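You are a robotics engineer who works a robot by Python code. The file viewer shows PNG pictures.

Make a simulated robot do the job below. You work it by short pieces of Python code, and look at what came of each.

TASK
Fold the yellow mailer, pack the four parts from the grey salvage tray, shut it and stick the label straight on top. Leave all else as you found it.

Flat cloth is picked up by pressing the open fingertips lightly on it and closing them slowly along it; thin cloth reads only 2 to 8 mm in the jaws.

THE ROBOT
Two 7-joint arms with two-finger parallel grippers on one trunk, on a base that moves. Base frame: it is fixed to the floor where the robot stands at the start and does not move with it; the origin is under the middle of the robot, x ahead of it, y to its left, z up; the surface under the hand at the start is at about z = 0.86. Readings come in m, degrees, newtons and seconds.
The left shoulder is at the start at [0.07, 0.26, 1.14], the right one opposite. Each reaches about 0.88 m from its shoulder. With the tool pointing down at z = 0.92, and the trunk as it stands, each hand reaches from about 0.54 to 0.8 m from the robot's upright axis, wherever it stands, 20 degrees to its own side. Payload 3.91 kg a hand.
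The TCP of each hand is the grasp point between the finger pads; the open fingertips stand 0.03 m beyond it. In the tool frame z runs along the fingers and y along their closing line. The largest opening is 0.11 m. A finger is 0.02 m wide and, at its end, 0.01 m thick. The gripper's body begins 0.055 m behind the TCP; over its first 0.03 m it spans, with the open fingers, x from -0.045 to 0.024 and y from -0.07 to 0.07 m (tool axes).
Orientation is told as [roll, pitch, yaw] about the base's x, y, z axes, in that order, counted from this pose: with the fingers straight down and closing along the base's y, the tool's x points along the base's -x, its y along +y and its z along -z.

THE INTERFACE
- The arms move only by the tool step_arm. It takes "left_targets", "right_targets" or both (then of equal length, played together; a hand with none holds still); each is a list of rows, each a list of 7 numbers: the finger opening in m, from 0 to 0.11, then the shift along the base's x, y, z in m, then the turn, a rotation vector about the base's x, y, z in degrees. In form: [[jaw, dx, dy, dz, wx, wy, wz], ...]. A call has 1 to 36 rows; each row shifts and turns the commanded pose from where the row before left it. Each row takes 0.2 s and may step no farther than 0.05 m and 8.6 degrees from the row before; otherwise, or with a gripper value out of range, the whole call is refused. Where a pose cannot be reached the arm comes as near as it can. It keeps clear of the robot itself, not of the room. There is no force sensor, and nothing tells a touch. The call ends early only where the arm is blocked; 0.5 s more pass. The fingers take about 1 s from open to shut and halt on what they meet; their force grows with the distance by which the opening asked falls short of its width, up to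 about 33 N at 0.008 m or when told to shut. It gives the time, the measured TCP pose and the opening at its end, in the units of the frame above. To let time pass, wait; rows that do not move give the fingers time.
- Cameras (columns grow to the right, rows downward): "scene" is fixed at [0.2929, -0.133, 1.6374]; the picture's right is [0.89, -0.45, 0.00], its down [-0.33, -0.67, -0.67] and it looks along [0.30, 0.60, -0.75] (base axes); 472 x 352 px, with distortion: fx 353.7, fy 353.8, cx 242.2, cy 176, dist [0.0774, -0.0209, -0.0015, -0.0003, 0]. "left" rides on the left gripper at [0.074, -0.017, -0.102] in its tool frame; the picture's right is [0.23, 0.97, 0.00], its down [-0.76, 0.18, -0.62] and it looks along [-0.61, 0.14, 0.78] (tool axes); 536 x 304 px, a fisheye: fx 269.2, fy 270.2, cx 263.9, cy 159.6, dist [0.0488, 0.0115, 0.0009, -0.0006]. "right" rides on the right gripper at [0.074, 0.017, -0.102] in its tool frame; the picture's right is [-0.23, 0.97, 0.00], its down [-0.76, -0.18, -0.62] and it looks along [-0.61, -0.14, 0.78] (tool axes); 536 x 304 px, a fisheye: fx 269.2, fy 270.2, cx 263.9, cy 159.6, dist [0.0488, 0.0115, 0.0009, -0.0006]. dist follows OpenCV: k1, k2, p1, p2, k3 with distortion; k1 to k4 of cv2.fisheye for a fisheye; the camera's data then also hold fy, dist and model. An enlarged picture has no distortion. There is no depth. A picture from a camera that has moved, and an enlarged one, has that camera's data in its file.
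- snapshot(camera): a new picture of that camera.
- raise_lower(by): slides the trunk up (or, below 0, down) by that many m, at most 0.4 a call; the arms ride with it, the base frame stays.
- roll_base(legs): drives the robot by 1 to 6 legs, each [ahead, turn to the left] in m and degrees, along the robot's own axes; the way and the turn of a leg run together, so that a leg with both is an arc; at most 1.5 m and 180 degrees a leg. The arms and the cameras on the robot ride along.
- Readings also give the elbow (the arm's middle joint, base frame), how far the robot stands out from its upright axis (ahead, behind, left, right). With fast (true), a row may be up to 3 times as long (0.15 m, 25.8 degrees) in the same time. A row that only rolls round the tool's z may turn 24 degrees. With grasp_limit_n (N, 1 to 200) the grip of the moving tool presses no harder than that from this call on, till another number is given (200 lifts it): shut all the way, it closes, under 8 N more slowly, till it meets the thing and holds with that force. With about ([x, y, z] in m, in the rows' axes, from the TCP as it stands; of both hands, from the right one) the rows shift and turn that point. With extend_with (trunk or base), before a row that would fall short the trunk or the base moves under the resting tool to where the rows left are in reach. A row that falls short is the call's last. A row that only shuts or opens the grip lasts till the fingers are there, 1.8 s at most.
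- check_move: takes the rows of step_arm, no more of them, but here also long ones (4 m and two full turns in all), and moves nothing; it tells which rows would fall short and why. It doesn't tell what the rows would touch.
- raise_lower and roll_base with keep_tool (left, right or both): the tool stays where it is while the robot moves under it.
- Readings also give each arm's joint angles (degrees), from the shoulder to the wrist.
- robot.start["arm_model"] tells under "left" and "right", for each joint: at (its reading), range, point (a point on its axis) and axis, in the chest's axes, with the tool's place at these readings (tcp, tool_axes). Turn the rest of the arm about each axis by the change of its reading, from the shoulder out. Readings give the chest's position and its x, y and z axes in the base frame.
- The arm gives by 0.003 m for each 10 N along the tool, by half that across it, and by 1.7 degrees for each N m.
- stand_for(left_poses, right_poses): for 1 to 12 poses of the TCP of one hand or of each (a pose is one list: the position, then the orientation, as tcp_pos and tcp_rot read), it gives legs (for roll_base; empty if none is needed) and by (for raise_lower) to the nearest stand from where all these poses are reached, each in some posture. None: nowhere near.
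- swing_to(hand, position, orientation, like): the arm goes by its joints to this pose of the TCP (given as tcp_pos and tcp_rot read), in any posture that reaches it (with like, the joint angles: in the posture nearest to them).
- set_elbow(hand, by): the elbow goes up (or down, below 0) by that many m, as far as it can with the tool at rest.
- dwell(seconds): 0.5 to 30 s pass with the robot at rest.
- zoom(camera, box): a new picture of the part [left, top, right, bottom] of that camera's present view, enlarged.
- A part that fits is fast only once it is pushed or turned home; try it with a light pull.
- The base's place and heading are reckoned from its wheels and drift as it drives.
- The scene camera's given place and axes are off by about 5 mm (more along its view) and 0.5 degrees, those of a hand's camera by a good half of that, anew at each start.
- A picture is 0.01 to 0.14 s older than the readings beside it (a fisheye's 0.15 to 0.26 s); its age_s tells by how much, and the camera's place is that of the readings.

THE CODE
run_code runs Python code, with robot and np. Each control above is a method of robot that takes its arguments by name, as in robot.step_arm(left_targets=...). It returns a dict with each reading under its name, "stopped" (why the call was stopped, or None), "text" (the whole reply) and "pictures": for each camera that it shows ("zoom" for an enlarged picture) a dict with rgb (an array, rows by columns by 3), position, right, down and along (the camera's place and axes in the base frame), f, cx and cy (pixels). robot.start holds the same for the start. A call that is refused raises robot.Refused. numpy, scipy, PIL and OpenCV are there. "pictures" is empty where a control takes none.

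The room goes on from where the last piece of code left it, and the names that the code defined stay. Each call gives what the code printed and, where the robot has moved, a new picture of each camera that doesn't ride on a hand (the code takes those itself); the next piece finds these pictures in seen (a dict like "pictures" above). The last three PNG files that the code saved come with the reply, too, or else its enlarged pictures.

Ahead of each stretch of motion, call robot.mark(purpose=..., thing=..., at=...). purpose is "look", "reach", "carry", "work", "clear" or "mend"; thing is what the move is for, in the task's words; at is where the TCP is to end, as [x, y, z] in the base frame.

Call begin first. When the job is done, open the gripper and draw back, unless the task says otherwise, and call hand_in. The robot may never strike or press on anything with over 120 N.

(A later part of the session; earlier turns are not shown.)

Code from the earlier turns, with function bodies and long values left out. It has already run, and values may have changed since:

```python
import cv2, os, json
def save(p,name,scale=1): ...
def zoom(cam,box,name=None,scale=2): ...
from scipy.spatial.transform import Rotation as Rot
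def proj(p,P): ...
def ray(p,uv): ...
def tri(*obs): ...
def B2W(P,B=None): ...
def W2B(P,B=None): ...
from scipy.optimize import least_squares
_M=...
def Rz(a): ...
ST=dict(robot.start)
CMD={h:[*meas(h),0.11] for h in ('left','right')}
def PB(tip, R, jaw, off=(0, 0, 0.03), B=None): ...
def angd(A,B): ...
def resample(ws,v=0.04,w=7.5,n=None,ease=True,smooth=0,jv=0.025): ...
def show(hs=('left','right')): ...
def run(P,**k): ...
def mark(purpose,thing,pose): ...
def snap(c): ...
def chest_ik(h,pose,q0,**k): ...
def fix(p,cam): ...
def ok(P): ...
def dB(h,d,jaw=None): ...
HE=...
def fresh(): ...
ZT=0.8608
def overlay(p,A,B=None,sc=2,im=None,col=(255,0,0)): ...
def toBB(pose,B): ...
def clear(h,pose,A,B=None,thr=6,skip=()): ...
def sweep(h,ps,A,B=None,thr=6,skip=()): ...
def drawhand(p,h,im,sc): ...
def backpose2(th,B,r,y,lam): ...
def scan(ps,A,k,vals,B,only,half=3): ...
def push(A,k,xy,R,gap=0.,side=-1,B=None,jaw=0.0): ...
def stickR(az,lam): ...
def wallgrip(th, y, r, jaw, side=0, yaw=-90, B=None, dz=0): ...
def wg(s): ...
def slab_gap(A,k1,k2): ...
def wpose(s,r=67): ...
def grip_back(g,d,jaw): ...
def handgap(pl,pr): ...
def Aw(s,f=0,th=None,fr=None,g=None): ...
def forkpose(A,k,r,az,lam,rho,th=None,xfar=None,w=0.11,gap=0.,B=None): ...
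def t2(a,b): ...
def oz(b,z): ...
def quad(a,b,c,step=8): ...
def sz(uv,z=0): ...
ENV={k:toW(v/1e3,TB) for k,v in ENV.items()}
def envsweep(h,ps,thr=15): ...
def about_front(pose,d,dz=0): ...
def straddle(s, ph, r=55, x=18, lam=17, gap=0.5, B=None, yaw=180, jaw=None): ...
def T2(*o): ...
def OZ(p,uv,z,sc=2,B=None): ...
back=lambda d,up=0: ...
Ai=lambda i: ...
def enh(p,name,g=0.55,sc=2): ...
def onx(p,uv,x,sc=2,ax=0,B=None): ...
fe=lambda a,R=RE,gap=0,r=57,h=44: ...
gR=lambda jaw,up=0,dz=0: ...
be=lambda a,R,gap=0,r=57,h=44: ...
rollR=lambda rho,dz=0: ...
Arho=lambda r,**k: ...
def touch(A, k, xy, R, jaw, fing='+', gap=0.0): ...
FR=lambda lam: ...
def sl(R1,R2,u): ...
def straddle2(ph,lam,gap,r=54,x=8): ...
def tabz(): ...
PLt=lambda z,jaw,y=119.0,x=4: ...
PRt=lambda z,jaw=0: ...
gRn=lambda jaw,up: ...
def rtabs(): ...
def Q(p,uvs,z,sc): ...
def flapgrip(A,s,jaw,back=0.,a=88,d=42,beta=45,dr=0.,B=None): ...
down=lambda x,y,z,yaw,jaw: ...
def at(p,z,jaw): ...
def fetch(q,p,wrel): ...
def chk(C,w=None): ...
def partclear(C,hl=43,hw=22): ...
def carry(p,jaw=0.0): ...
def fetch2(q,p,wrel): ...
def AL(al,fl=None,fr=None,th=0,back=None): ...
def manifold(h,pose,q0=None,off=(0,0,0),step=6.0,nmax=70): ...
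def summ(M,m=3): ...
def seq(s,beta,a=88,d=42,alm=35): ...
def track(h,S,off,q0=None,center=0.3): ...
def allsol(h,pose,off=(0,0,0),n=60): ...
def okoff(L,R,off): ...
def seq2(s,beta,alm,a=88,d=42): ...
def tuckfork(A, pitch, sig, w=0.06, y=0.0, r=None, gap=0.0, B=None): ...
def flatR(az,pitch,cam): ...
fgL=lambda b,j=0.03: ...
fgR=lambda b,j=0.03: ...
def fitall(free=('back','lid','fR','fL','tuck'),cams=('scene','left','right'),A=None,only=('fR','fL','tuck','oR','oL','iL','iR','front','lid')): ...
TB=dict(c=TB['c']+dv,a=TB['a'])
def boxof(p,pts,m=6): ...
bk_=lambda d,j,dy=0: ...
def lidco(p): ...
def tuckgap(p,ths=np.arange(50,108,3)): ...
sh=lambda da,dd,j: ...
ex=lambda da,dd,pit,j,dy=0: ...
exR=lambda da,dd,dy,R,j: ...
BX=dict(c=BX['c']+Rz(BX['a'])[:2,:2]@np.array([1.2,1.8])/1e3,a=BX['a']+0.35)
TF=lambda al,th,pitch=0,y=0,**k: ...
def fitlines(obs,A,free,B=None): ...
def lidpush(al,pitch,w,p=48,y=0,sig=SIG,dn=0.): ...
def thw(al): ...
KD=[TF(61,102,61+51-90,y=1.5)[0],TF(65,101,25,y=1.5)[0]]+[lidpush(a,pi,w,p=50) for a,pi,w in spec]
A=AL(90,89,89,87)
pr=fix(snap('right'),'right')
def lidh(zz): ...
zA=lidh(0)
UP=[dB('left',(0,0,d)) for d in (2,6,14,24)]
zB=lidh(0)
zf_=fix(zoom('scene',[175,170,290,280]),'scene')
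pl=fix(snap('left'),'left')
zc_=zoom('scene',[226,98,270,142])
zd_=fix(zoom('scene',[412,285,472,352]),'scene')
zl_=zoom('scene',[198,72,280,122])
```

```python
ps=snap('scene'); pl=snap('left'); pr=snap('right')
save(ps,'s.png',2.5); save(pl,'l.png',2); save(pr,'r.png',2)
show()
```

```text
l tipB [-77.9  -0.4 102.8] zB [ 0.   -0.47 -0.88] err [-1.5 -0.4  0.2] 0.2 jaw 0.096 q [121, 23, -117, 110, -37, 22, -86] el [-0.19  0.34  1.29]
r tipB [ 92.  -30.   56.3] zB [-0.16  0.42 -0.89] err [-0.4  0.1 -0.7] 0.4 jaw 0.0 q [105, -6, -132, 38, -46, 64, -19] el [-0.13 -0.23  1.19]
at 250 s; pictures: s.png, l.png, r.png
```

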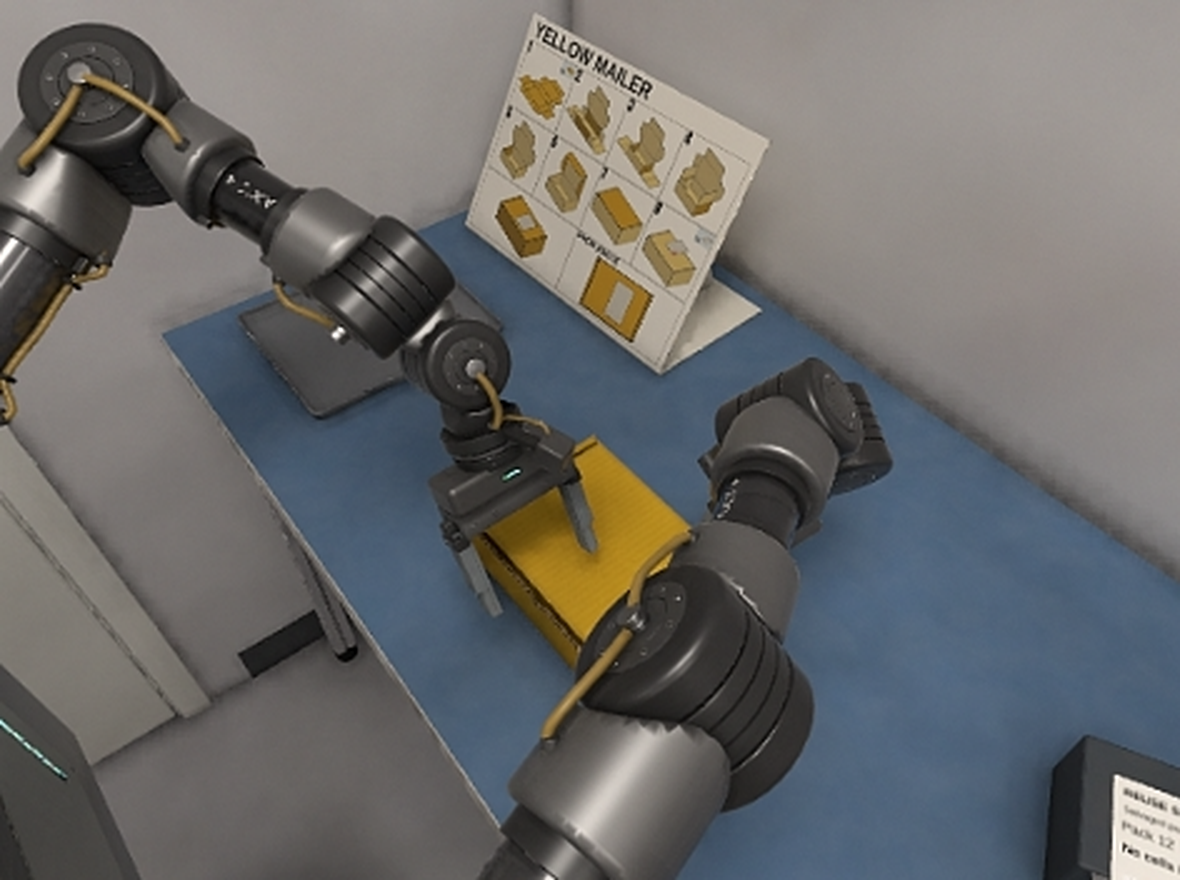

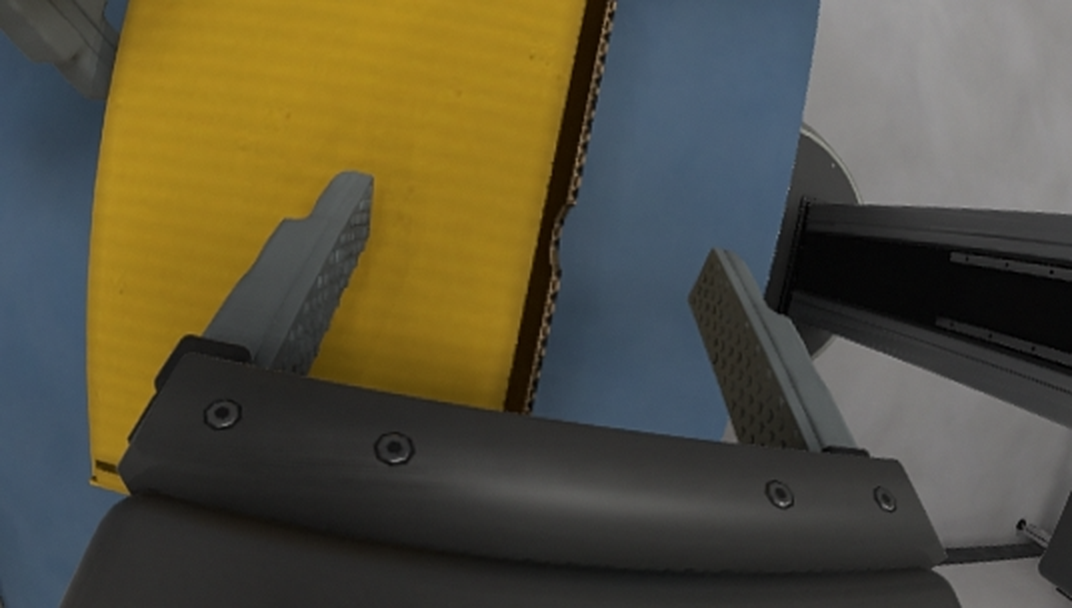

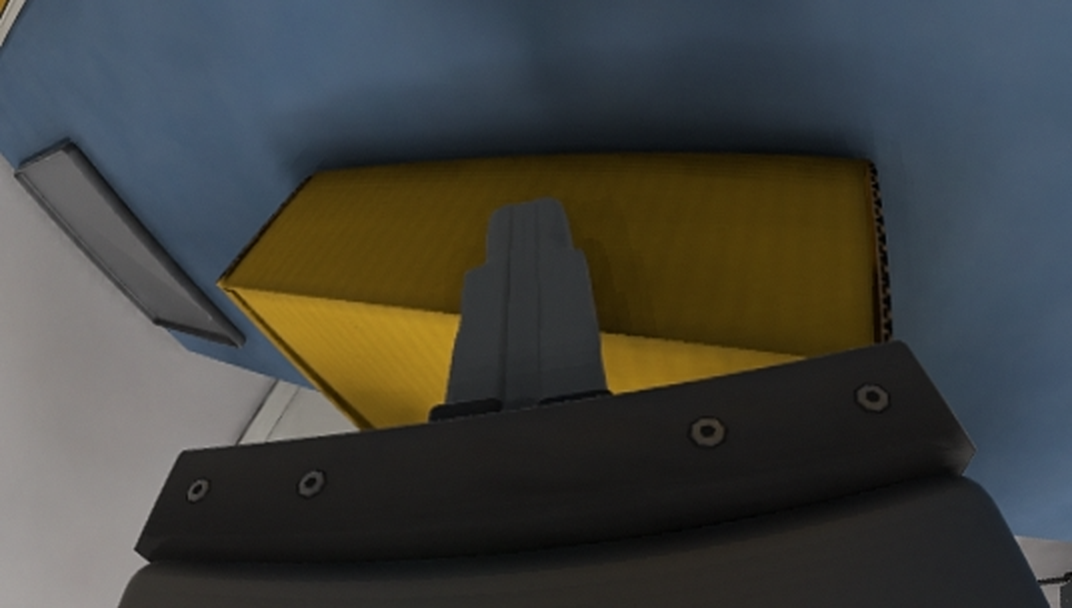

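```python
z1=zoom('scene',[222,84,292,150],'z1.png',3)
z2=zoom('scene',[402,282,472,352],'z2.png',3)
z3=zoom('scene',[184,70,234,120],'z3.png',3)
print(z1['rgb'].shape)
H=cv2.getPerspectiveTransform(np.float32([(410,89),(854,403),(683,780),(257,459)]),np.float32([(81,124.6),(81,-124.6),(-81,-124.6),(-81,124.6)]))
Lc=cv2.perspectiveTransform(np.float32([[(572,276),(706,373),(589,638),(458,539)]]),H)[0]
print(Lc, Lc.mean(0))
```

```text
(351, 472, 3)
[[ 57.40907   17.743954]
 [ 56.98315  -57.703434]
 [-57.4226   -57.795673]
 [-57.03296   18.137978]] [ -0.01583481 -19.904295  ]
at 250 s; pictures: z1.png, z2.png, z3.png
```

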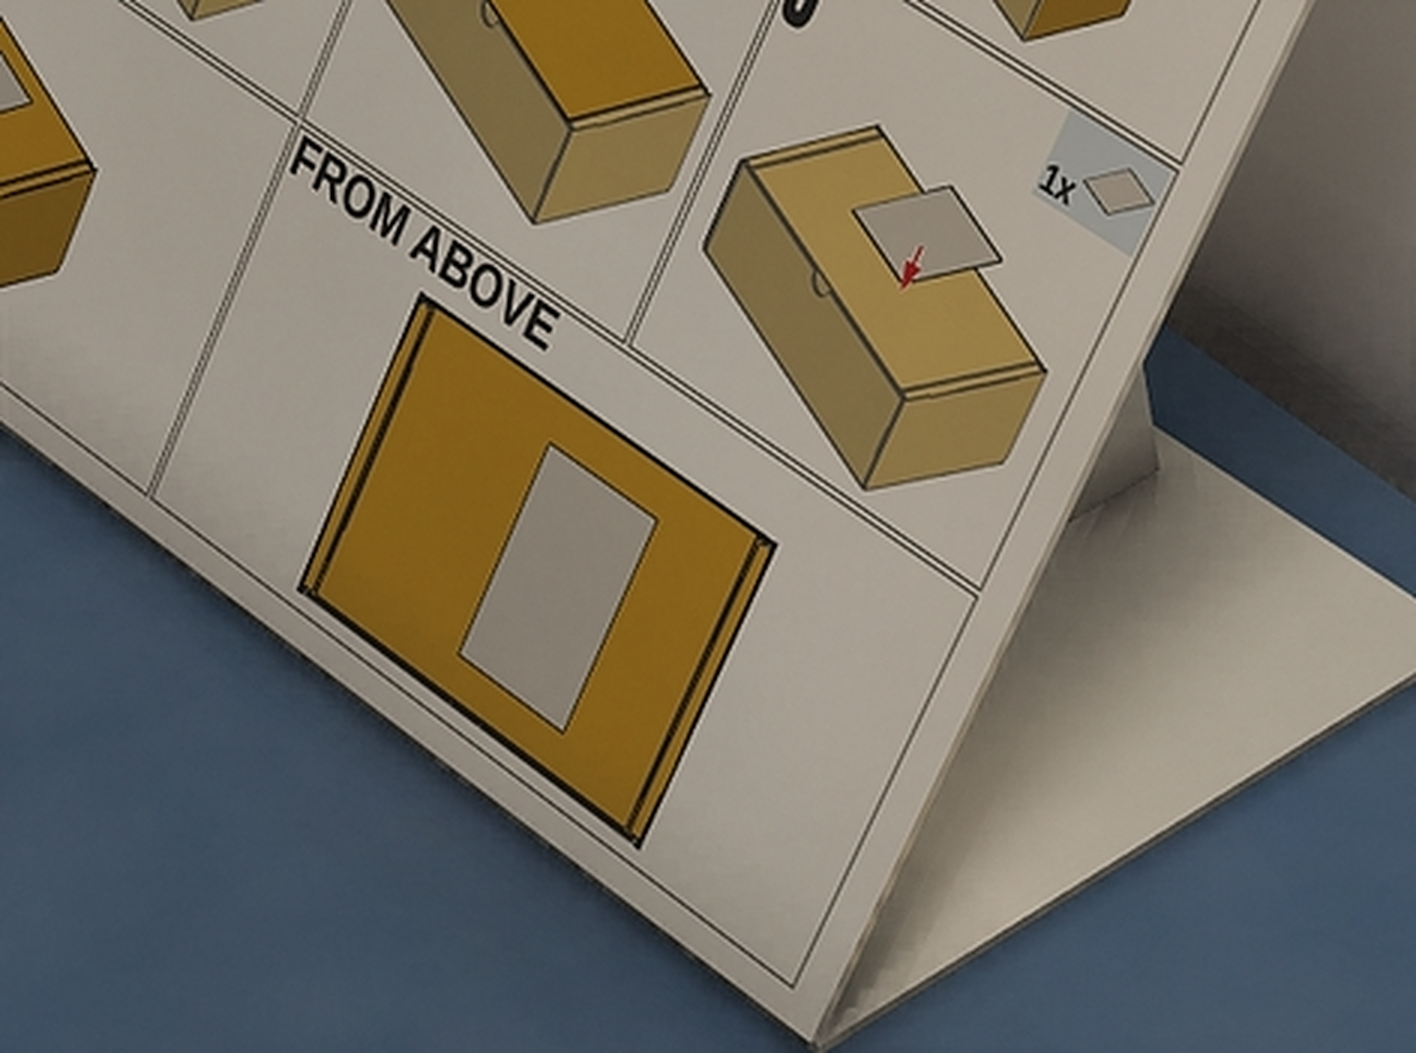

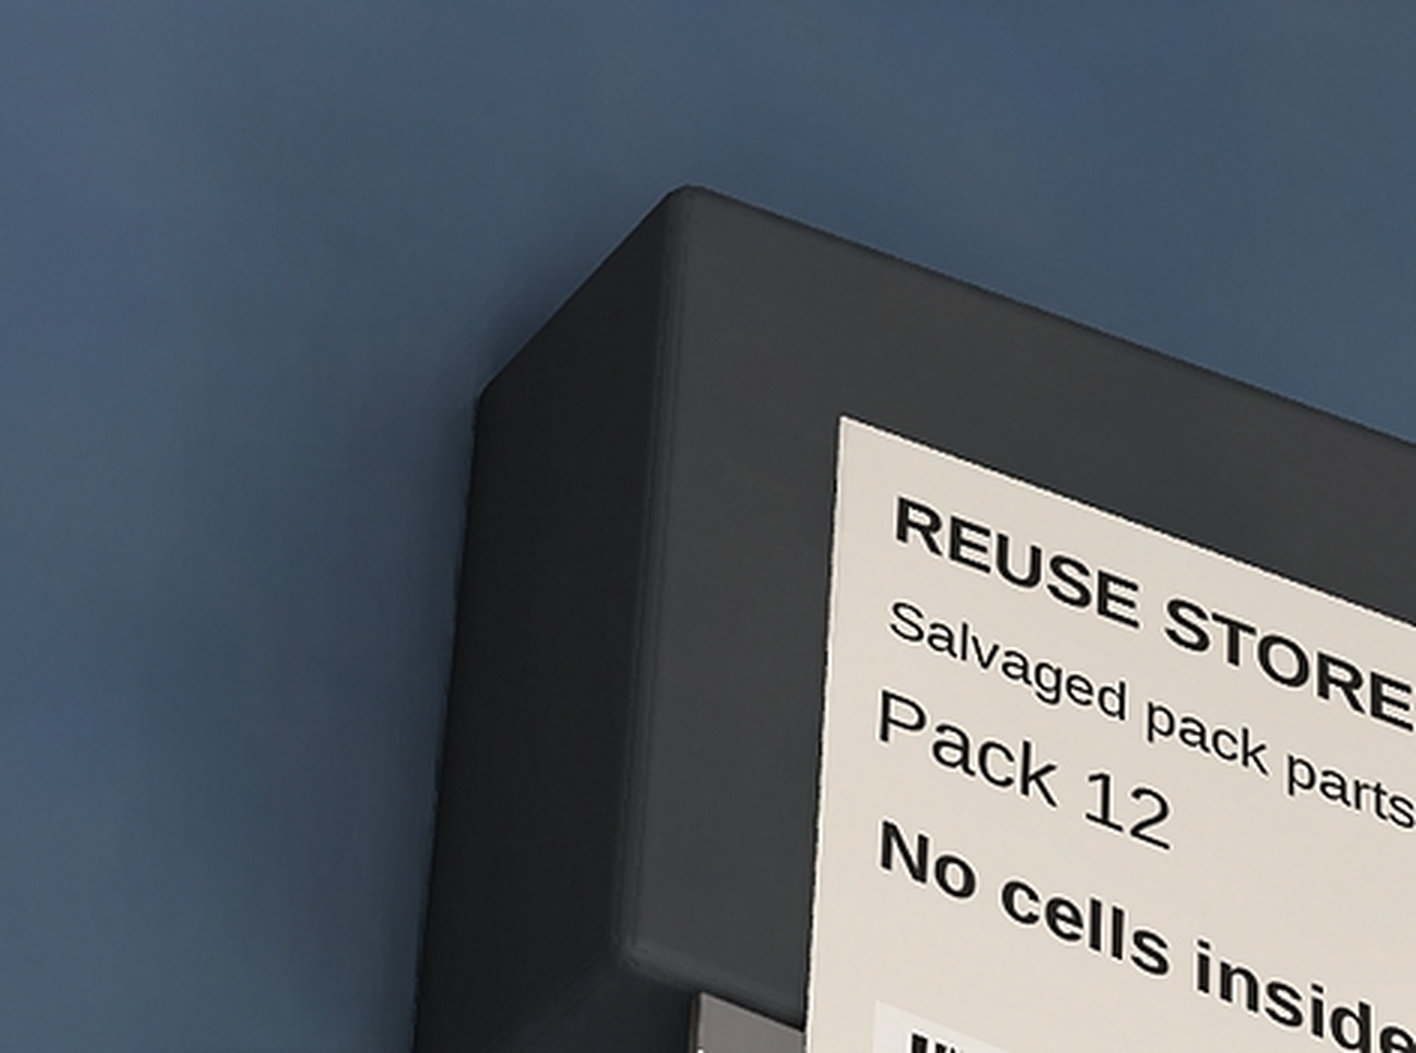

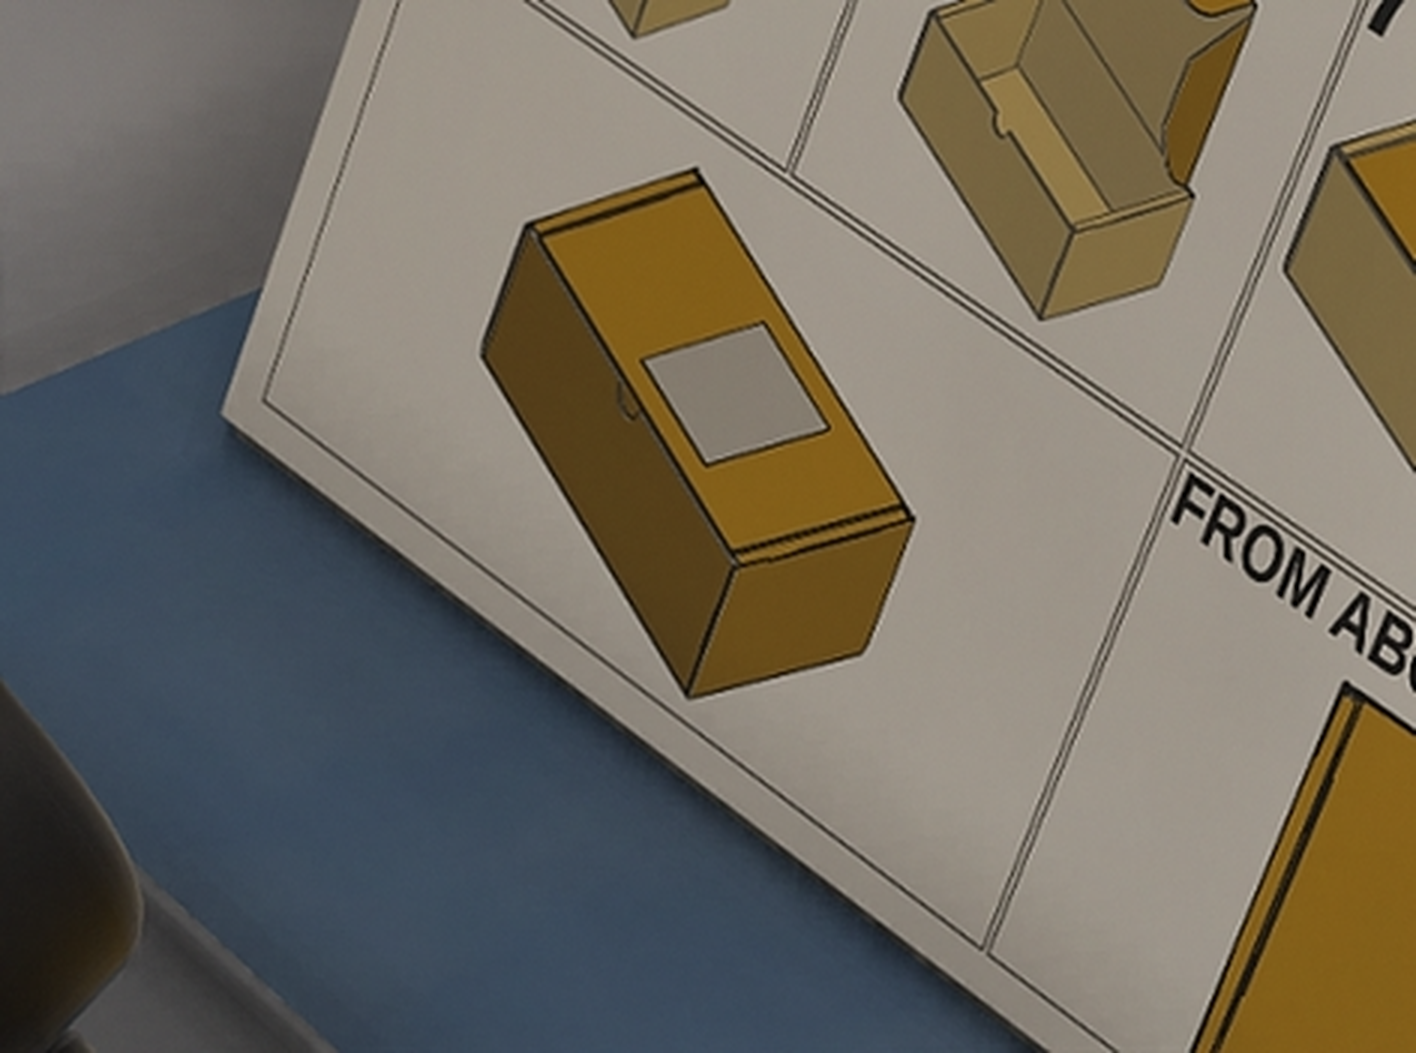

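```python
z2f=fix(z2,'scene')
for zz in (74,76):
    a=OZ(z2f,(843,417),zz,3,TB); b=OZ(z2f,(806,1050),zz,3,TB); c=OZ(z2f,(1415,625),zz,3,TB)
    print(a,b,c,np.degrees(np.arctan2(*(a-b)[1::-1])),np.degrees(np.arctan2(*(a-c)[1::-1]))-90)
a=OZ(z2f,(843,417),75,3,TB); ang=27.0
ex=np.array([np.cos(np.radians(ang)),np.sin(np.radians(ang)),0]); ey=np.array([-ex[1],ex[0],0])
cen=a-57.15*ex-38.1*ey
DB=dict(c=B2W(cen/1e3,TB)[:2],a=TB['a']+ang)
print(cen,DB)
for k in('disp','label'):
    Q=(W2B(ENV[k],DB)-[0,0,ZT])*1e3; print(k,Q.min(0).round(),Q.max(0).round())
print('chest',ST['chest position'],W2B(np.array(ST['chest position']),DB),W2B(np.array(ST['chest position']),BX))
print(robot.start['arm_model']['right'] if False else [j['range'] for j in robot.start['arm_model']['right']['joints']] if 'joints' in robot.start['arm_model']['right'] else robot.start['arm_model']['right'].keys())
print(CMD['right'],CMD['left'])
```

```text
[ 197.3 -419.3   74. ] [ 122.8 -459.5   74. ] [ 230.4 -479.5   74. ] 28.351180072905198 28.803486073921036
[ 195.9 -419.2   76. ] [ 121.6 -459.3   76. ] [ 228.9 -479.3   76. ] 28.355909716093684 28.770521955697973
[ 162.97601518 -479.09290563   75.        ] {'c': array([ 0.75381982, -0.12324849]), 'a': 38.98074667456202}
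disp [-26. -61.  20.] [83. 62. 75.]
label [-64. -35.  75.] [57. 42. 75.]
chest [-0.0372, 0.1343, 1.1201] [-0.45289186  0.69780552  1.1201    ] [-0.57274448 -0.04913215  1.1201    ]
dict_keys(['at', 'range', 'point', 'axis', 'slides', 'tcp', 'tool_axes'])
[array([0.61610829, 0.28290738, 0.94457617]), array([[ 0.96233712,  0.12078775, -0.24355204],
       [ 0.20917358, -0.90121571,  0.37954796],
       [-0.17364818, -0.41619774, -0.89253894]]), 0.0] [array([0.43426628, 0.30147031, 0.98987729]), array([[ 0.18753843, -0.97718272,  0.09971595],
       [-0.86280113, -0.21240041, -0.4587595 ],
       [ 0.46947156, -0.        , -0.88294759]]), 0.096]
at 250 s; pictures: none, as the robot has not moved
```

```python
ang=28.5
ex=np.array([np.cos(np.radians(ang)),np.sin(np.radians(ang)),0]); ey=np.array([-ex[1],ex[0],0])
cen=a-57.15*ex-38.1*ey
DB=dict(c=B2W(cen/1e3,TB)[:2],a=TB['a']+ang)
print(_M['right']['rg'].tolist())
def m(*v): return np.array(v,float)/1e3
def track(h,ps,q=None,center=0.0):
    q=np.array(ST[h+'_joint angles'],float) if q is None else q; out=[]
    for p in ps:
        q,e,pts=chest_ik(h,p,q,it=40,center=center); out.append((q.copy(),e,pts))
    return out
A_=AL(90,89,89,87)
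for off in (15,20,25,30,35):
    az=180+off
    W=[CMD['right'],dB('right',(18,-10,18)),None,PB(m(-150,-45,170),flatR(az,35,1),0.035,B=DB),PB(m(-57-35,-16,75),flatR(az,4,1),0.035,B=DB),PB(m(-42,0,75),flatR(az,4,1),0.035,B=DB)]
    W[2]=PB(m(95,-170,165),Rz(-BX['a'])@sl(W[1][1],W[3][1],0.35),0.01)
    C=[PB(m(-55,0,105),flatR(az,4,1),0.0,B=DB),PB(m(-42,-20,125),flatR(az,4,1),0.0),PB(m(-42,-20,90),flatR(az,8,1),0.0),PB(m(-42-40*np.cos(np.radians(off)),-20-40*np.sin(np.radians(off)),92),flatR(az,8,1),0.01)]
    print(off,angd(W[1][1],W[3][1]),okoff(None,W[1:]+C,(0,0,0)))
    T=track('right',resample(W+C),center=0.05)
    for i in range(0,len(T),6): print('   ',i,T[i][0].round().astype(int),round(T[i][1],4),(W2B(T[i][2][3],TB)-[0,0,ZT]).round(2))
    print('   ',T[-1][0].round().astype(int),round(T[-1][1],4))
```

```text
[[-66.0, 170.0], [-23.0, 147.0], [-147.0, 147.0], [2.0, 144.0], [-84.0, 84.0], [-115.0, 115.0], [-172.0, 172.0]]
15 58.09604899279232 right hand would fall short: row 7, 8, 9 (row 7: the arm would meet the robot's body; short by 0.02 m and 1.0 
    0 [ 105   -8 -137   34  -40   70  -15] 0.0 [-0.12 -0.24  0.33]
    6 [ 111   38 -100   79  -59   32  -14] 0.0 [-0.18 -0.52  0.37]
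    12 [107  69 -92  84 -59  30 -22] 0.0 [-0.31 -0.66  0.31]
    18 [ 65  79 -79  80  -3  39 -13] 0.0 [-0.37 -0.68  0.22]
    24 [ 53  75 -69 102   6  12 -13] 0.0 [-0.36 -0.68  0.19]
    30 [ 42  48 -64 134  22 -51 -45] 0.0 [-0.28 -0.58  0.06]
    36 [   9  -18  -53  131   67  -44 -146] 0.0 [-0.41 -0.18 -0.09]
    [   4  -20  -54  134   67  -43 -151] 0.0
20 54.01489292823737 right hand would fall short: row 9 (row 9: the arm would meet the robot's body; short by 0.029 m and 0.0 degre
    0 [ 105   -8 -137   34  -40   70  -15] 0.0 [-0.12 -0.24  0.33]
    6 [ 111   37 -101   77  -59   34  -16] 0.0 [-0.17 -0.52  0.37]
    12 [108  67 -95  79 -61  35 -27] 0.0 [-0.3  -0.65  0.31]
    18 [ 65  76 -75  75  -9  47 -17] 0.0 [-0.36 -0.68  0.22]
    24 [ 52  73 -65  97   2  20 -14] 0.0 [-0.36 -0.67  0.19]
    30 [ 44  52 -63 132  12 -43 -35] 0.0 [-0.28 -0.59  0.08]
    36 [  10  -13  -52  133   63  -51 -141] 0.0 [-0.4  -0.21 -0.09]
    [   6  -16  -51  136   62  -50 -147] 0.0
25 50.08717537313533 OK
    0 [ 105   -8 -137   34  -40   70  -15] 0.0 [-0.12 -0.24  0.33]
    6 [ 111   36 -102   74  -60   37  -19] 0.0 [-0.17 -0.51  0.37]
    12 [110  65 -99  75 -62  40 -33] 0.0 [-0.29 -0.64  0.32]
    18 [ 66  73 -72  68 -20  55 -25] 0.0 [-0.34 -0.67  0.21]
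    24 [ 48  71 -57  93  -5  28 -17] 0.0 [-0.35 -0.67  0.17]
    30 [ 42  53 -57 130   3 -36 -29] 0.0 [-0.29 -0.6   0.09]
    36 [  13   -7  -51  134   54  -57 -129] 0.0 [-0.38 -0.25 -0.1 ]
    [   8  -10  -50  138   55  -57 -136] 0.0
30 46.35210047028734 OK
    0 [ 105   -8 -137   34  -40   70  -15] 0.0 [-0.12 -0.24  0.33]
    6 [ 112   35 -104   72  -60   40  -22] 0.0 [-0.17 -0.51  0.37]
    12 [ 112   62 -103   70  -63   46  -39] 0.0 [-0.28 -0.63  0.33]
    18 [ 71  69 -73  59 -34  63 -37] 0.0 [-0.31 -0.66  0.21]
    24 [ 43  67 -43  87 -19  35 -24] 0.0 [-0.34 -0.66  0.15]
    30 [ 36  52 -44 128 -10 -28 -25] 0.0 [-0.31 -0.6   0.07]
    36 [  14    1  -48  134   34  -61 -106] 0.0 [-0.37 -0.3  -0.1 ]
    [  11    0  -47  138   37  -62 -113] 0.0
35 42.860232809928036 OK
    0 [ 105   -8 -137   34  -40   70  -15] 0.0 [-0.12 -0.24  0.33]
    6 [ 112   34 -105   70  -60   43  -25] 0.0 [-0.17 -0.5   0.37]
    12 [ 114   58 -109   65  -64   52  -45] 0.0 [-0.26 -0.62  0.34]
    18 [ 80  64 -85  48 -42  73 -47] 0.0 [-0.28 -0.64  0.23]
    24 [ 44  63 -38  81 -31  42 -32] 0.0 [-0.32 -0.65  0.14]
    30 [ 33  50 -36 125 -19 -20 -24] 0.0 [-0.31 -0.59  0.06]
    36 [ 19  10 -44 134   8 -61 -76] 0.0 [-0.34 -0.36 -0.09]
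    [ 17  11 -44 138  10 -62 -78] 0.0
at 250 s; pictures: scene
```

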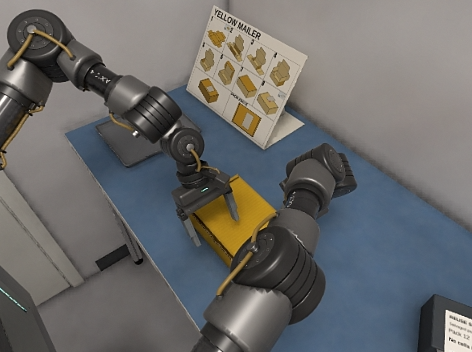

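```python
def tabgap(pts):
    # least clearance of upper arm, elbow, forearm, wrist to the table slab
    out=[]
    for i0,i1,r in((1,3,60),(3,3,70),(3,4,52),(4,5,60)):
        S=np.linspace(pts[i0],pts[i1],12); Q=(W2B(S,TB)-[0,0,ZT])*1e3
        dx=np.maximum(-198-Q[:,0],0); dz=np.maximum(np.maximum(Q[:,2],-40-Q[:,2]),0)
        out.append(np.hypot(dx,dz).min()-r)
    return np.round(out).astype(int)
q=np.array(ST['right_joint angles'],float); _,_,pts=chest_ik('right',CMD['right'],q); print((W2B(pts,TB)-[0,0,ZT]).round(3))
for off in (30,40,50):
  for cz in (0.0,):
    az=180+off; u=np.array([np.cos(np.radians(az)),np.sin(np.radians(az))])
    W=[CMD['right'],dB('right',(18,-10,18)),None,PB(m(-150,-55,170),flatR(az,35,1),0.035,B=DB),PB(m(-42+50*u[0],50*u[1],75),flatR(az,4,1),0.035,B=DB),PB(m(-42,0,75),flatR(az,4,1),0.035,B=DB)]
    W[2]=PB(m(95,-170,165),Rz(-BX['a'])@sl(W[1][1],W[3][1],0.35),0.01)
    C=[PB(m(-55,0,105),flatR(az,4,1),0.0,B=DB),PB(m(-30,-200,170),flatR(az+12,6,1),0.0),PB(m(-42,-20,125),flatR(az,6,1),0.0),PB(m(-42,-20,90),flatR(az,8,1),0.0),PB(m(-42+40*u[0],-20+40*u[1],92),flatR(az,8,1),0.01)]
    print(off,cz,okoff(None,W[1:]+C,(0,0,0)))
    T=track('right',resample(W+C),center=cz)
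    for i in list(range(0,len(T),3))+[len(T)-1]: print('   ',i,T[i][0].round().astype(int),round(T[i][1],4),(W2B(T[i][2][3],TB)-[0,0,ZT]).round(2),tabgap(T[i][2]))
```

```text
[[-0.482 -0.249  0.259]
 [-0.48  -0.321  0.259]
 [-0.371 -0.306  0.288]
 [-0.115 -0.246  0.333]
 [ 0.085 -0.128  0.305]
 [ 0.143 -0.133  0.253]
 [ 0.134 -0.11   0.204]]
30 0.0 OK
    0 [ 104   -8 -137   32  -43   71  -18] 0.0 [-0.12 -0.23  0.33] [248 258 258 206]
    3 [ 111   15 -114   57  -57   49  -22] 0.0 [-0.13 -0.38  0.38] [277 311 329 262]
    6 [ 113   35 -107   72  -57   42  -21] 0.0 [-0.17 -0.5   0.38] [283 308 326 279]
    9 [ 114   50 -107   77  -56   42  -26] 0.0 [-0.23 -0.59  0.36] [284 289 307 267]
    12 [ 116   60 -111   70  -58   48  -35] 0.0 [-0.28 -0.63  0.34] [287 282 298 253]
    15 [ 119   63 -123   52  -59   63  -49] 0.0 [-0.29 -0.64  0.34] [289 283 295 237]
    18 [ 80  68 -85  56 -33  65 -36] 0.0 [-0.3  -0.66  0.23] [196 186 159 103]
    21 [ 62  61 -66  56 -22  62 -31] 0.0 [-0.28 -0.63  0.17] [131 121  82  36]
    24 [ 48  69 -50  85 -17  40 -22] 0.0 [-0.34 -0.66  0.17] [162 152 107  76]
    27 [ 41  72 -46 113 -10  10 -15] 0.0 [-0.36 -0.67  0.17] [176 166 119 101]
    30 [ 45  64 -47 134 -14 -23 -11] 0.0 [-0.32 -0.65  0.14] [131 121 124 127]
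    33 [ 44  40 -51 139 -14 -56 -23] 0.0 [-0.25 -0.54  0.05] [12  2 20 92]
    36 [   9  -12  -32  132   11  -62 -104] 0.0 [-0.4  -0.23 -0.1 ] [149 139  44  38]
    38 [   3   -9  -33  138   12  -62 -106] 0.0 [-0.44 -0.24 -0.11] [187 180  66  57]
40 0.0 OK
    0 [ 104   -8 -137   32  -43   71  -18] 0.0 [-0.12 -0.23  0.33] [248 258 258 206]
    3 [ 111   13 -117   55  -55   54  -24] 0.0 [-0.12 -0.37  0.38] [278 313 329 262]
    6 [ 114   32 -111   68  -56   48  -26] 0.0 [-0.16 -0.49  0.38] [285 315 333 278]
    9 [ 116   46 -114   70  -56   51  -33] 0.0 [-0.21 -0.57  0.37] [288 301 319 266]
    12 [ 119   54 -123   61  -57   62  -45] 0.0 [-0.25 -0.6   0.36] [292 296 313 253]
    15 [ 118   53 -141   39  -50   86  -53] 0.0 [-0.25 -0.6   0.35] [284 285 299 238]
    18 [  89   53 -109   26  -39   93  -49] 0.0 [-0.22 -0.6   0.25] [188 178 169 105]
    21 [ 78  45 -92  19 -42  93 -54] 0.0 [-0.19 -0.56  0.2 ] [139 129 105  35]
    24 [ 53  50 -14  54 -84  35 -68] 0.0 [-0.25 -0.6   0.13] [84 74 90 76]
    27 [ 32  39  12  99 -75  12 -36] 0.0 [-0.3  -0.56  0.03] [ 41  31  32 101]
    30 [ 30  30  10 126 -72  -8 -16] 0.0 [-0.29 -0.51 -0.01] [ 30  20  22 127]
    33 [ 30  16  -3 136 -72 -36 -12] 0.0 [-0.27 -0.42 -0.04] [ 10   0  -3 109]
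    36 [ 15 -13  -6 131 -57 -58 -52] 0.0 [-0.36 -0.23 -0.09] [106  96  10  29]
    38 [ 13  -6  -7 138 -62 -56 -42] 0.0 [-0.37 -0.28 -0.1 ] [122 112  25  32]
50 0.0 right hand would fall short: row 3, 4, 5, 6 (row 3: joint 3 at its end (1 is at the shoulder); short by 0.057 
    0 [ 104   -8 -137   32  -43   71  -18] 0.0 [-0.12 -0.23  0.33] [248 258 258 206]
    3 [ 112   12 -120   52  -54   58  -26] 0.0 [-0.12 -0.36  0.38] [278 314 326 261]
    6 [ 115   29 -117   64  -55   55  -30] 0.0 [-0.16 -0.47  0.39] [287 321 339 278]
    9 [ 117   41 -122   64  -54   61  -39] 0.0 [-0.2  -0.54  0.38] [291 313 331 266]
    12 [ 120   46 -136   53  -52   77  -51] 0.0 [-0.22 -0.57  0.38] [292 307 317 252]
    15 [ 113   50 -147   33  -22   98  -36] 0.0 [-0.23 -0.59  0.33] [269 266 276 238]
    18 [  82   49 -105   17    0  106  -16] 0.0167 [-0.21 -0.58  0.21] [154 144 127 105]
    21 [ 73  43 -90  17   0 102 -16] 0.0157 [-0.19 -0.55  0.17] [114 104  67  39]
    24 [ 77  61 -90  61  -1  73 -14] 0.0 [-0.27 -0.63  0.21] [162 152 103  75]
    27 [ 77  70 -89  96  -1  41 -12] 0.0 [-0.32 -0.66  0.22] [193 183 125 101]
    30 [ 78  69 -88 120  -1  11 -10] 0.0 [-0.31 -0.66  0.23] [192 182 145 126]
    33 [ 75  55 -89 130   2 -21 -13] 0.0 [-0.24 -0.61  0.19] [139 129 122 112]
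    36 [ 65  36 -89 129  12 -43 -27] 0.0 [-0.18 -0.51  0.12] [64 54 67 59]
    38 [ 61  41 -90 134  15 -43 -32] 0.0 [-0.21 -0.54  0.11] [52 42 51 43]
at 250 s; pictures: scene
```

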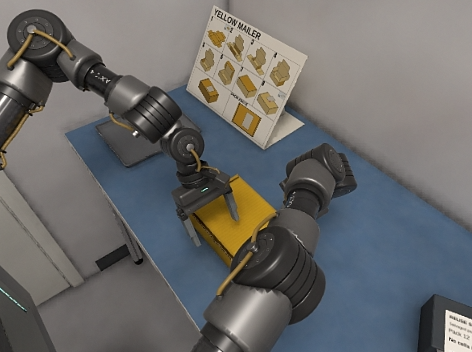

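```python
off=30; az=180+off
V=PB(m(-135,-50,150),flatR(az,28,1),0.035,B=DB)
W=[CMD['right'],dB('right',(18,-12,16)),None,None,V]
W[2]=PB(m(100,-160,150),Rz(-BX['a'])@sl(W[1][1],V[1],0.25),0.01)
W[3]=PB(m(62,-380,175),Rz(-BX['a'])@sl(W[1][1],V[1],0.7),0.025)
P=resample(W,v=0.04,smooth=2)
print(len(P),ok({'right':P}))
sweep('right',P,A_,thr=12); envsweep('right',P,30)
print([handgap(CMD['left'],p)[0] for p in P[:8]])
for p in P: print((toBB(p,BX)[0]*1e3).round(),end=' ')
# predicted view
def campose(h,pose,like):
    q=dict(like); A=pose[1]@HE[h][1]; q['position']=pose[0]+pose[1]@HE[h][0]; q['right'],q['down'],q['along']=A.T; return q
pv=campose('right',V,pr)
LC=lambda B,z=75,c=(0,0): B2W(np.array([(c[0]+sx*57.15,c[1]+sy*38.1,z) for sx,sy in((1,1),(1,-1),(-1,-1),(-1,1),(1,1))])/1e3,B)+[0,0,ZT]
print(); print(proj(pv,LC(DB)).round(), proj(pv,V[0]+V[1]@m(0,0,30)).round(), W2B(pv['position'],DB)-[0,0,ZT])
```

```text
17 True
   0 {'tip+/back': 10, 'tip-/back': 10, 'tip+/lid': 11, 'tip-/lid': 11}
[111, 125, 139, 158, 182, 206, 235, 266]
[101. -46.  72.] [105. -69.  89.] [105. -97. 109.] [ 103. -128.  128.] [  99. -161.  143.] [  94. -195.  153.] [  88. -230.  158.] [  82. -266.  162.] [  75. -302.  166.] [  69. -338.  170.] [  64. -375.  171.] [  61. -411.  170.] [  59. -448.  166.] [  57. -485.  162.] [  55. -521.  157.] [  53. -552.  153.] [  52. -578.  150.] 
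[[236.  25.]
 [233. -30.]
 [294.  23.]
 [285.  82.]
 [236.  25.]] [265. 118.] [-0.20589638 -0.17704922  0.19807493]
at 250 s; pictures: scene
```

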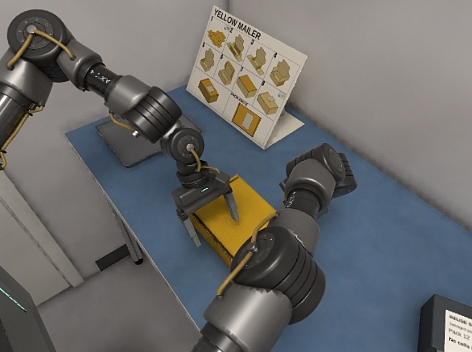

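```python
V=PB(m(-115,-52,135),flatR(az,26,1),0.035,B=DB)
W=[CMD['right'],dB('right',(18,-12,16)),None,None,V]
W[2]=PB(m(100,-160,150),Rz(-BX['a'])@sl(W[1][1],V[1],0.25),0.01)
W[3]=PB(m(62,-380,170),Rz(-BX['a'])@sl(W[1][1],V[1],0.7),0.025)
P=resample(W,v=0.04,smooth=2)
envsweep('right',P,30)
print(proj(campose('right',V,pr),LC(DB)).round())
T=track('right',P); print('pred',T[-1][0].round(),(W2B(T[-1][2][3],BX)).round(2))
if ok({'right':P}):
    mark('reach','label',PB(m(-42,0,75),flatR(az,4,1),0.035,B=DB))
    run({'right':P})
    pr1=snap('right'); save(pr1,'r.png',2)
    zr1=zoom('right',[180,0,360,120],'z1.png',2.5)
    ps1=snap('scene'); save(ps1,'s.png',2.5)
```

```text
[[238.  36.]
 [234. -20.]
 [296.  43.]
 [287. 101.]
 [238.  36.]]
pred [ 104.   65. -112.   52.  -40.   66.  -37.] [-0.31 -0.63  1.15]
r tipB [  71.3 -573.   135.8] zB [ 0.47  0.77 -0.44] err [ 0.9 -3.2  0.7] 0.1 jaw 0.0353 q [104, 65, -113, 51, -38, 67, -36] el [-0.3  -0.63  1.15]
at 255 s; pictures: scene, r.png, z1.png, s.png
```

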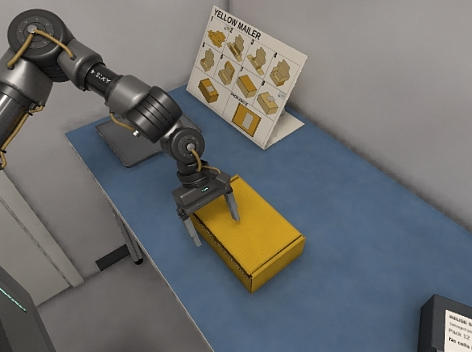

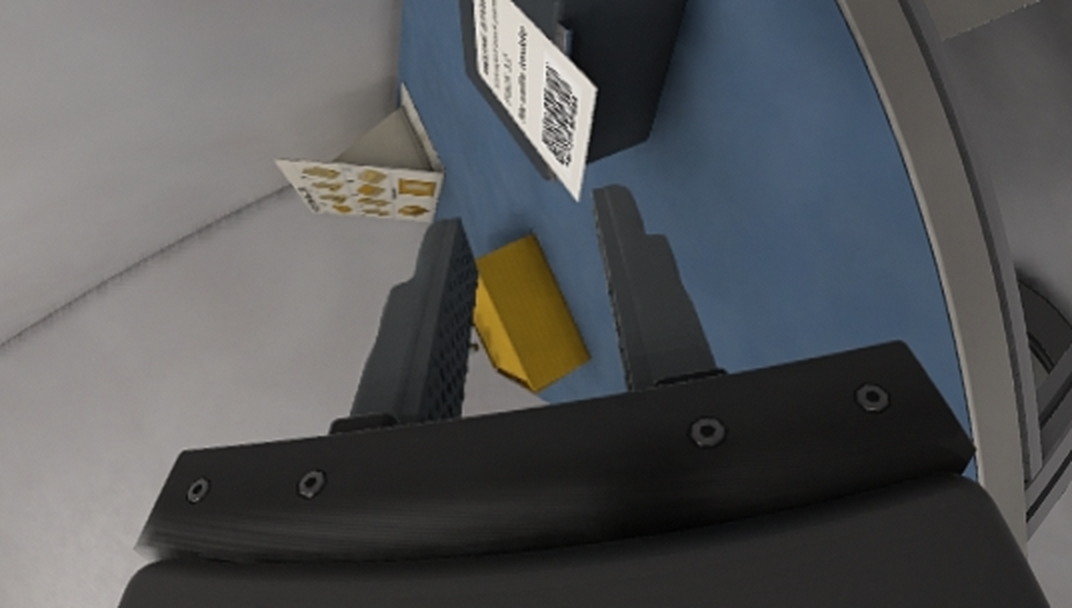

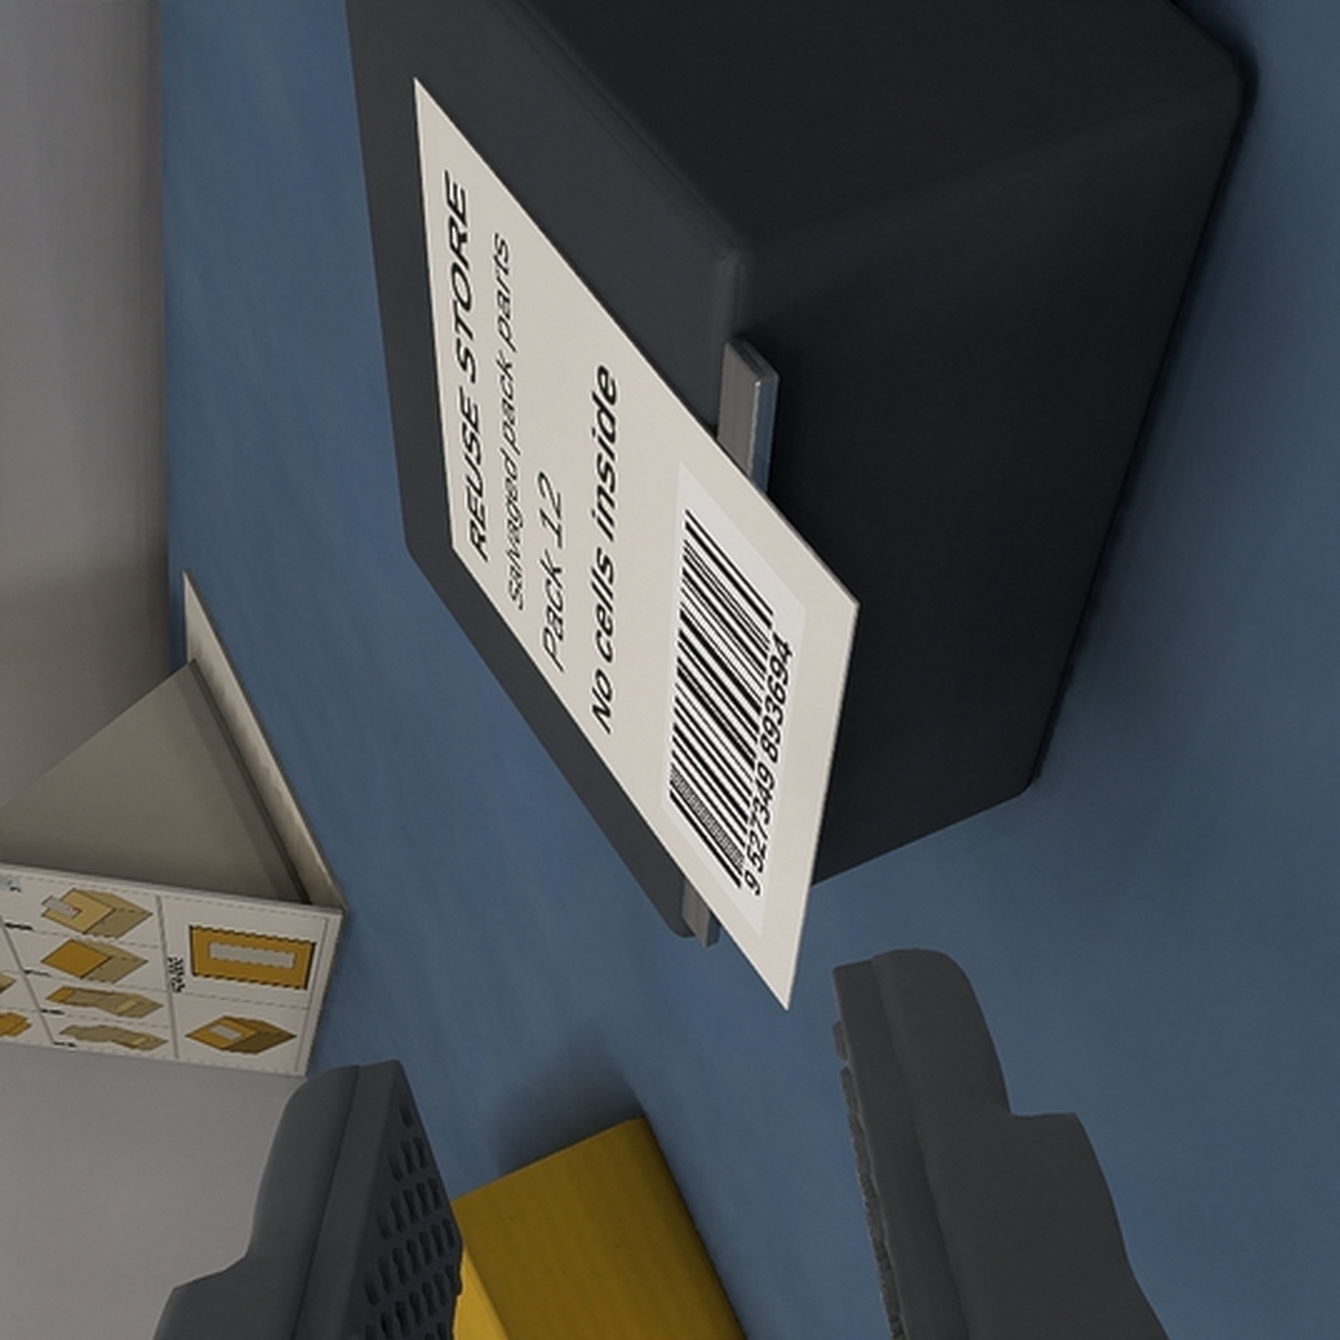

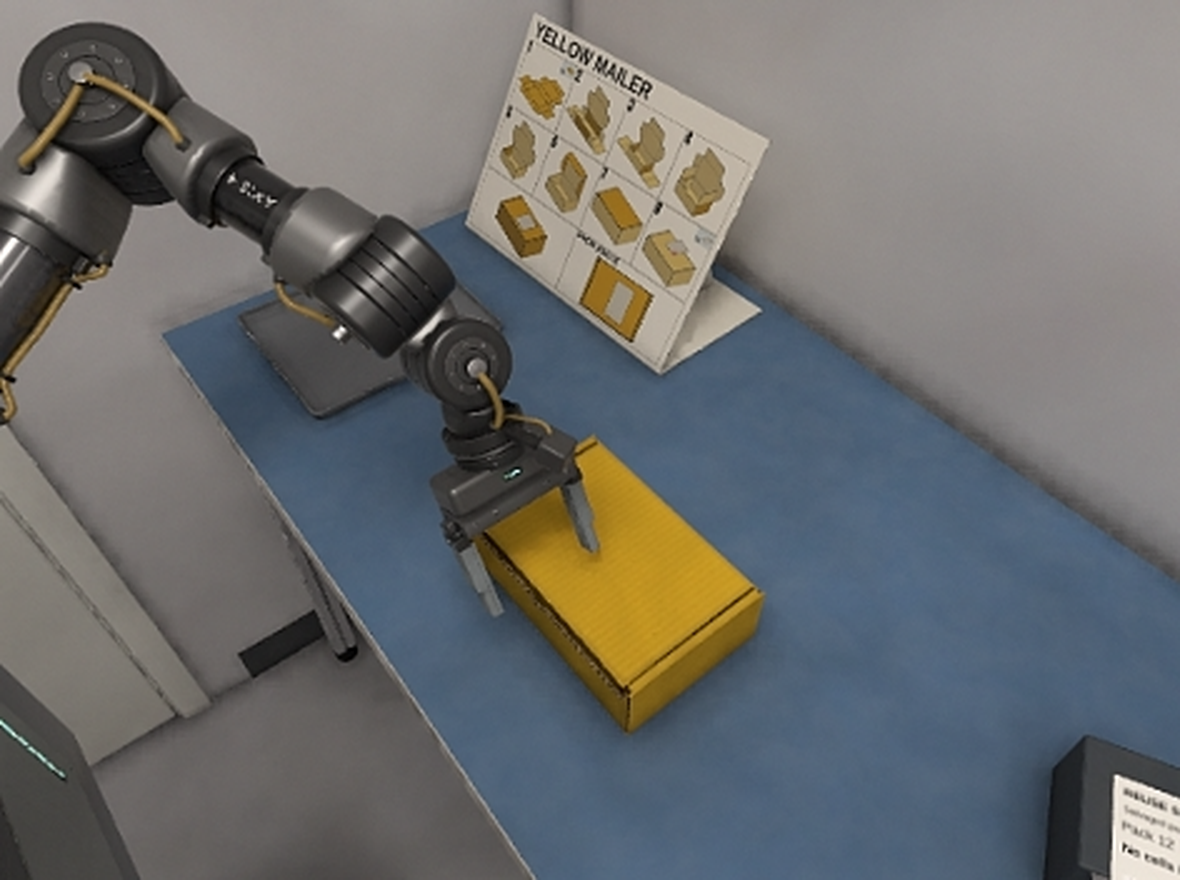

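```python
zr1f=fix(zr1,'right')
uvs=dict(fr=(415,79),nr=(858,603),nl=(788,1009),fl=(453,549))
for k,uv in uvs.items(): print(k,OZ(zr1f,uv,75,2.5,DB))
X,e=tri((zr1f,(np.array(uvs['fl'])+.5)/2.5-.5),(z2f,(np.array((843,417))+.5)/3-.5)); print('tri fl',((W2B(X,DB)-[0,0,ZT])*1e3).round(1),e)
CO=dict(fr=(1,-1),nr=(-1,-1),nl=(-1,1),fl=(1,1))
def fitlabel(obs,B,x0,L=114.3,Wd=76.2,prior=None):
    # x: cx,cy,cz (mm), rx,ry,rz (deg) in frame B
    def P_(x,k): 
        s=CO[k] if isinstance(k,str) else k
        return B2W((x[:3]+Rot.from_euler('xyz',x[3:6],degrees=True).apply([s[0]*L/2,s[1]*Wd/2,0]))/1e3,B)+[0,0,ZT]
    def res(x):
        r=[]
        for p,sc,k,uv in obs:
            o,d=ray(p,(np.array(uv)+0.5)/sc-0.5); e=P_(x,k)-o; r+=list((e-d*(e@d))*1e3)
        if prior is not None: r+=list((x-x0)*prior)
        return r
    o=least_squares(res,np.array(x0,float)); print('label',o.x.round(1),np.linalg.norm(np.array(o.fun[:3*len(obs)]).reshape(-1,3),axis=1).round(2)); return o.x
obs=[(zr1f,2.5,k,uv) for k,uv in uvs.items()]
xl=fitlabel(obs,DB,[0,0,75,0,0,0])
xl2=fitlabel(obs,DB,[0,0,75,0,0,0],prior=np.array([0,0,0,10,10,0]))
xl3=fitlabel(obs,DB,[0,0,75,0,0,0],L=114,Wd=76,prior=np.array([0,0,0,10,10,0]))
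print('ledge',OZ(zr1f,(757,385),73,2.5,DB),OZ(zr1f,(705,945),73,2.5,DB),'base',OZ(zr1f,(1243,80),0,2.5,DB),OZ(zr1f,(1033,785),0,2.5,DB),'top corner',OZ(zr1f,(728,245),74,2.5,DB))
zb=zoom('scene',[180,165,320,300],'z1.png',3); zbf=fix(zb,'scene')
im=overlay(zbf,A_,sc=3); save(im,'z2.png')
```

```text
fr [ 57.1 -38.4  75. ]
nr [-58.1 -39.9  75. ]
nl [-57.7  35.6  75. ]
fl [57.8 38.  75. ]
tri fl [57.4 37.9 75. ] [0.0002, 0.0002]
label [ 1.2  0.5 74.   0.2 -0.6 -0.1] [0.01 0.01 0.01 0.01]
label [ 0.4 -0.4 74.6  0.  -0.   0.2] [0.36 0.55 0.45 0.56]
label [-0.1 -0.9 74.8  0.  -0.   0.2] [0.36 0.55 0.45 0.56]
ledge [-30.7 -48.3  73. ] [-30.5  51.4  73. ] base [-21.3 -57.6   0. ] [-23.2  57.2   0. ] top corner [-24.  -60.7  74. ]
at 255 s; pictures: z1.png, z2.png
```

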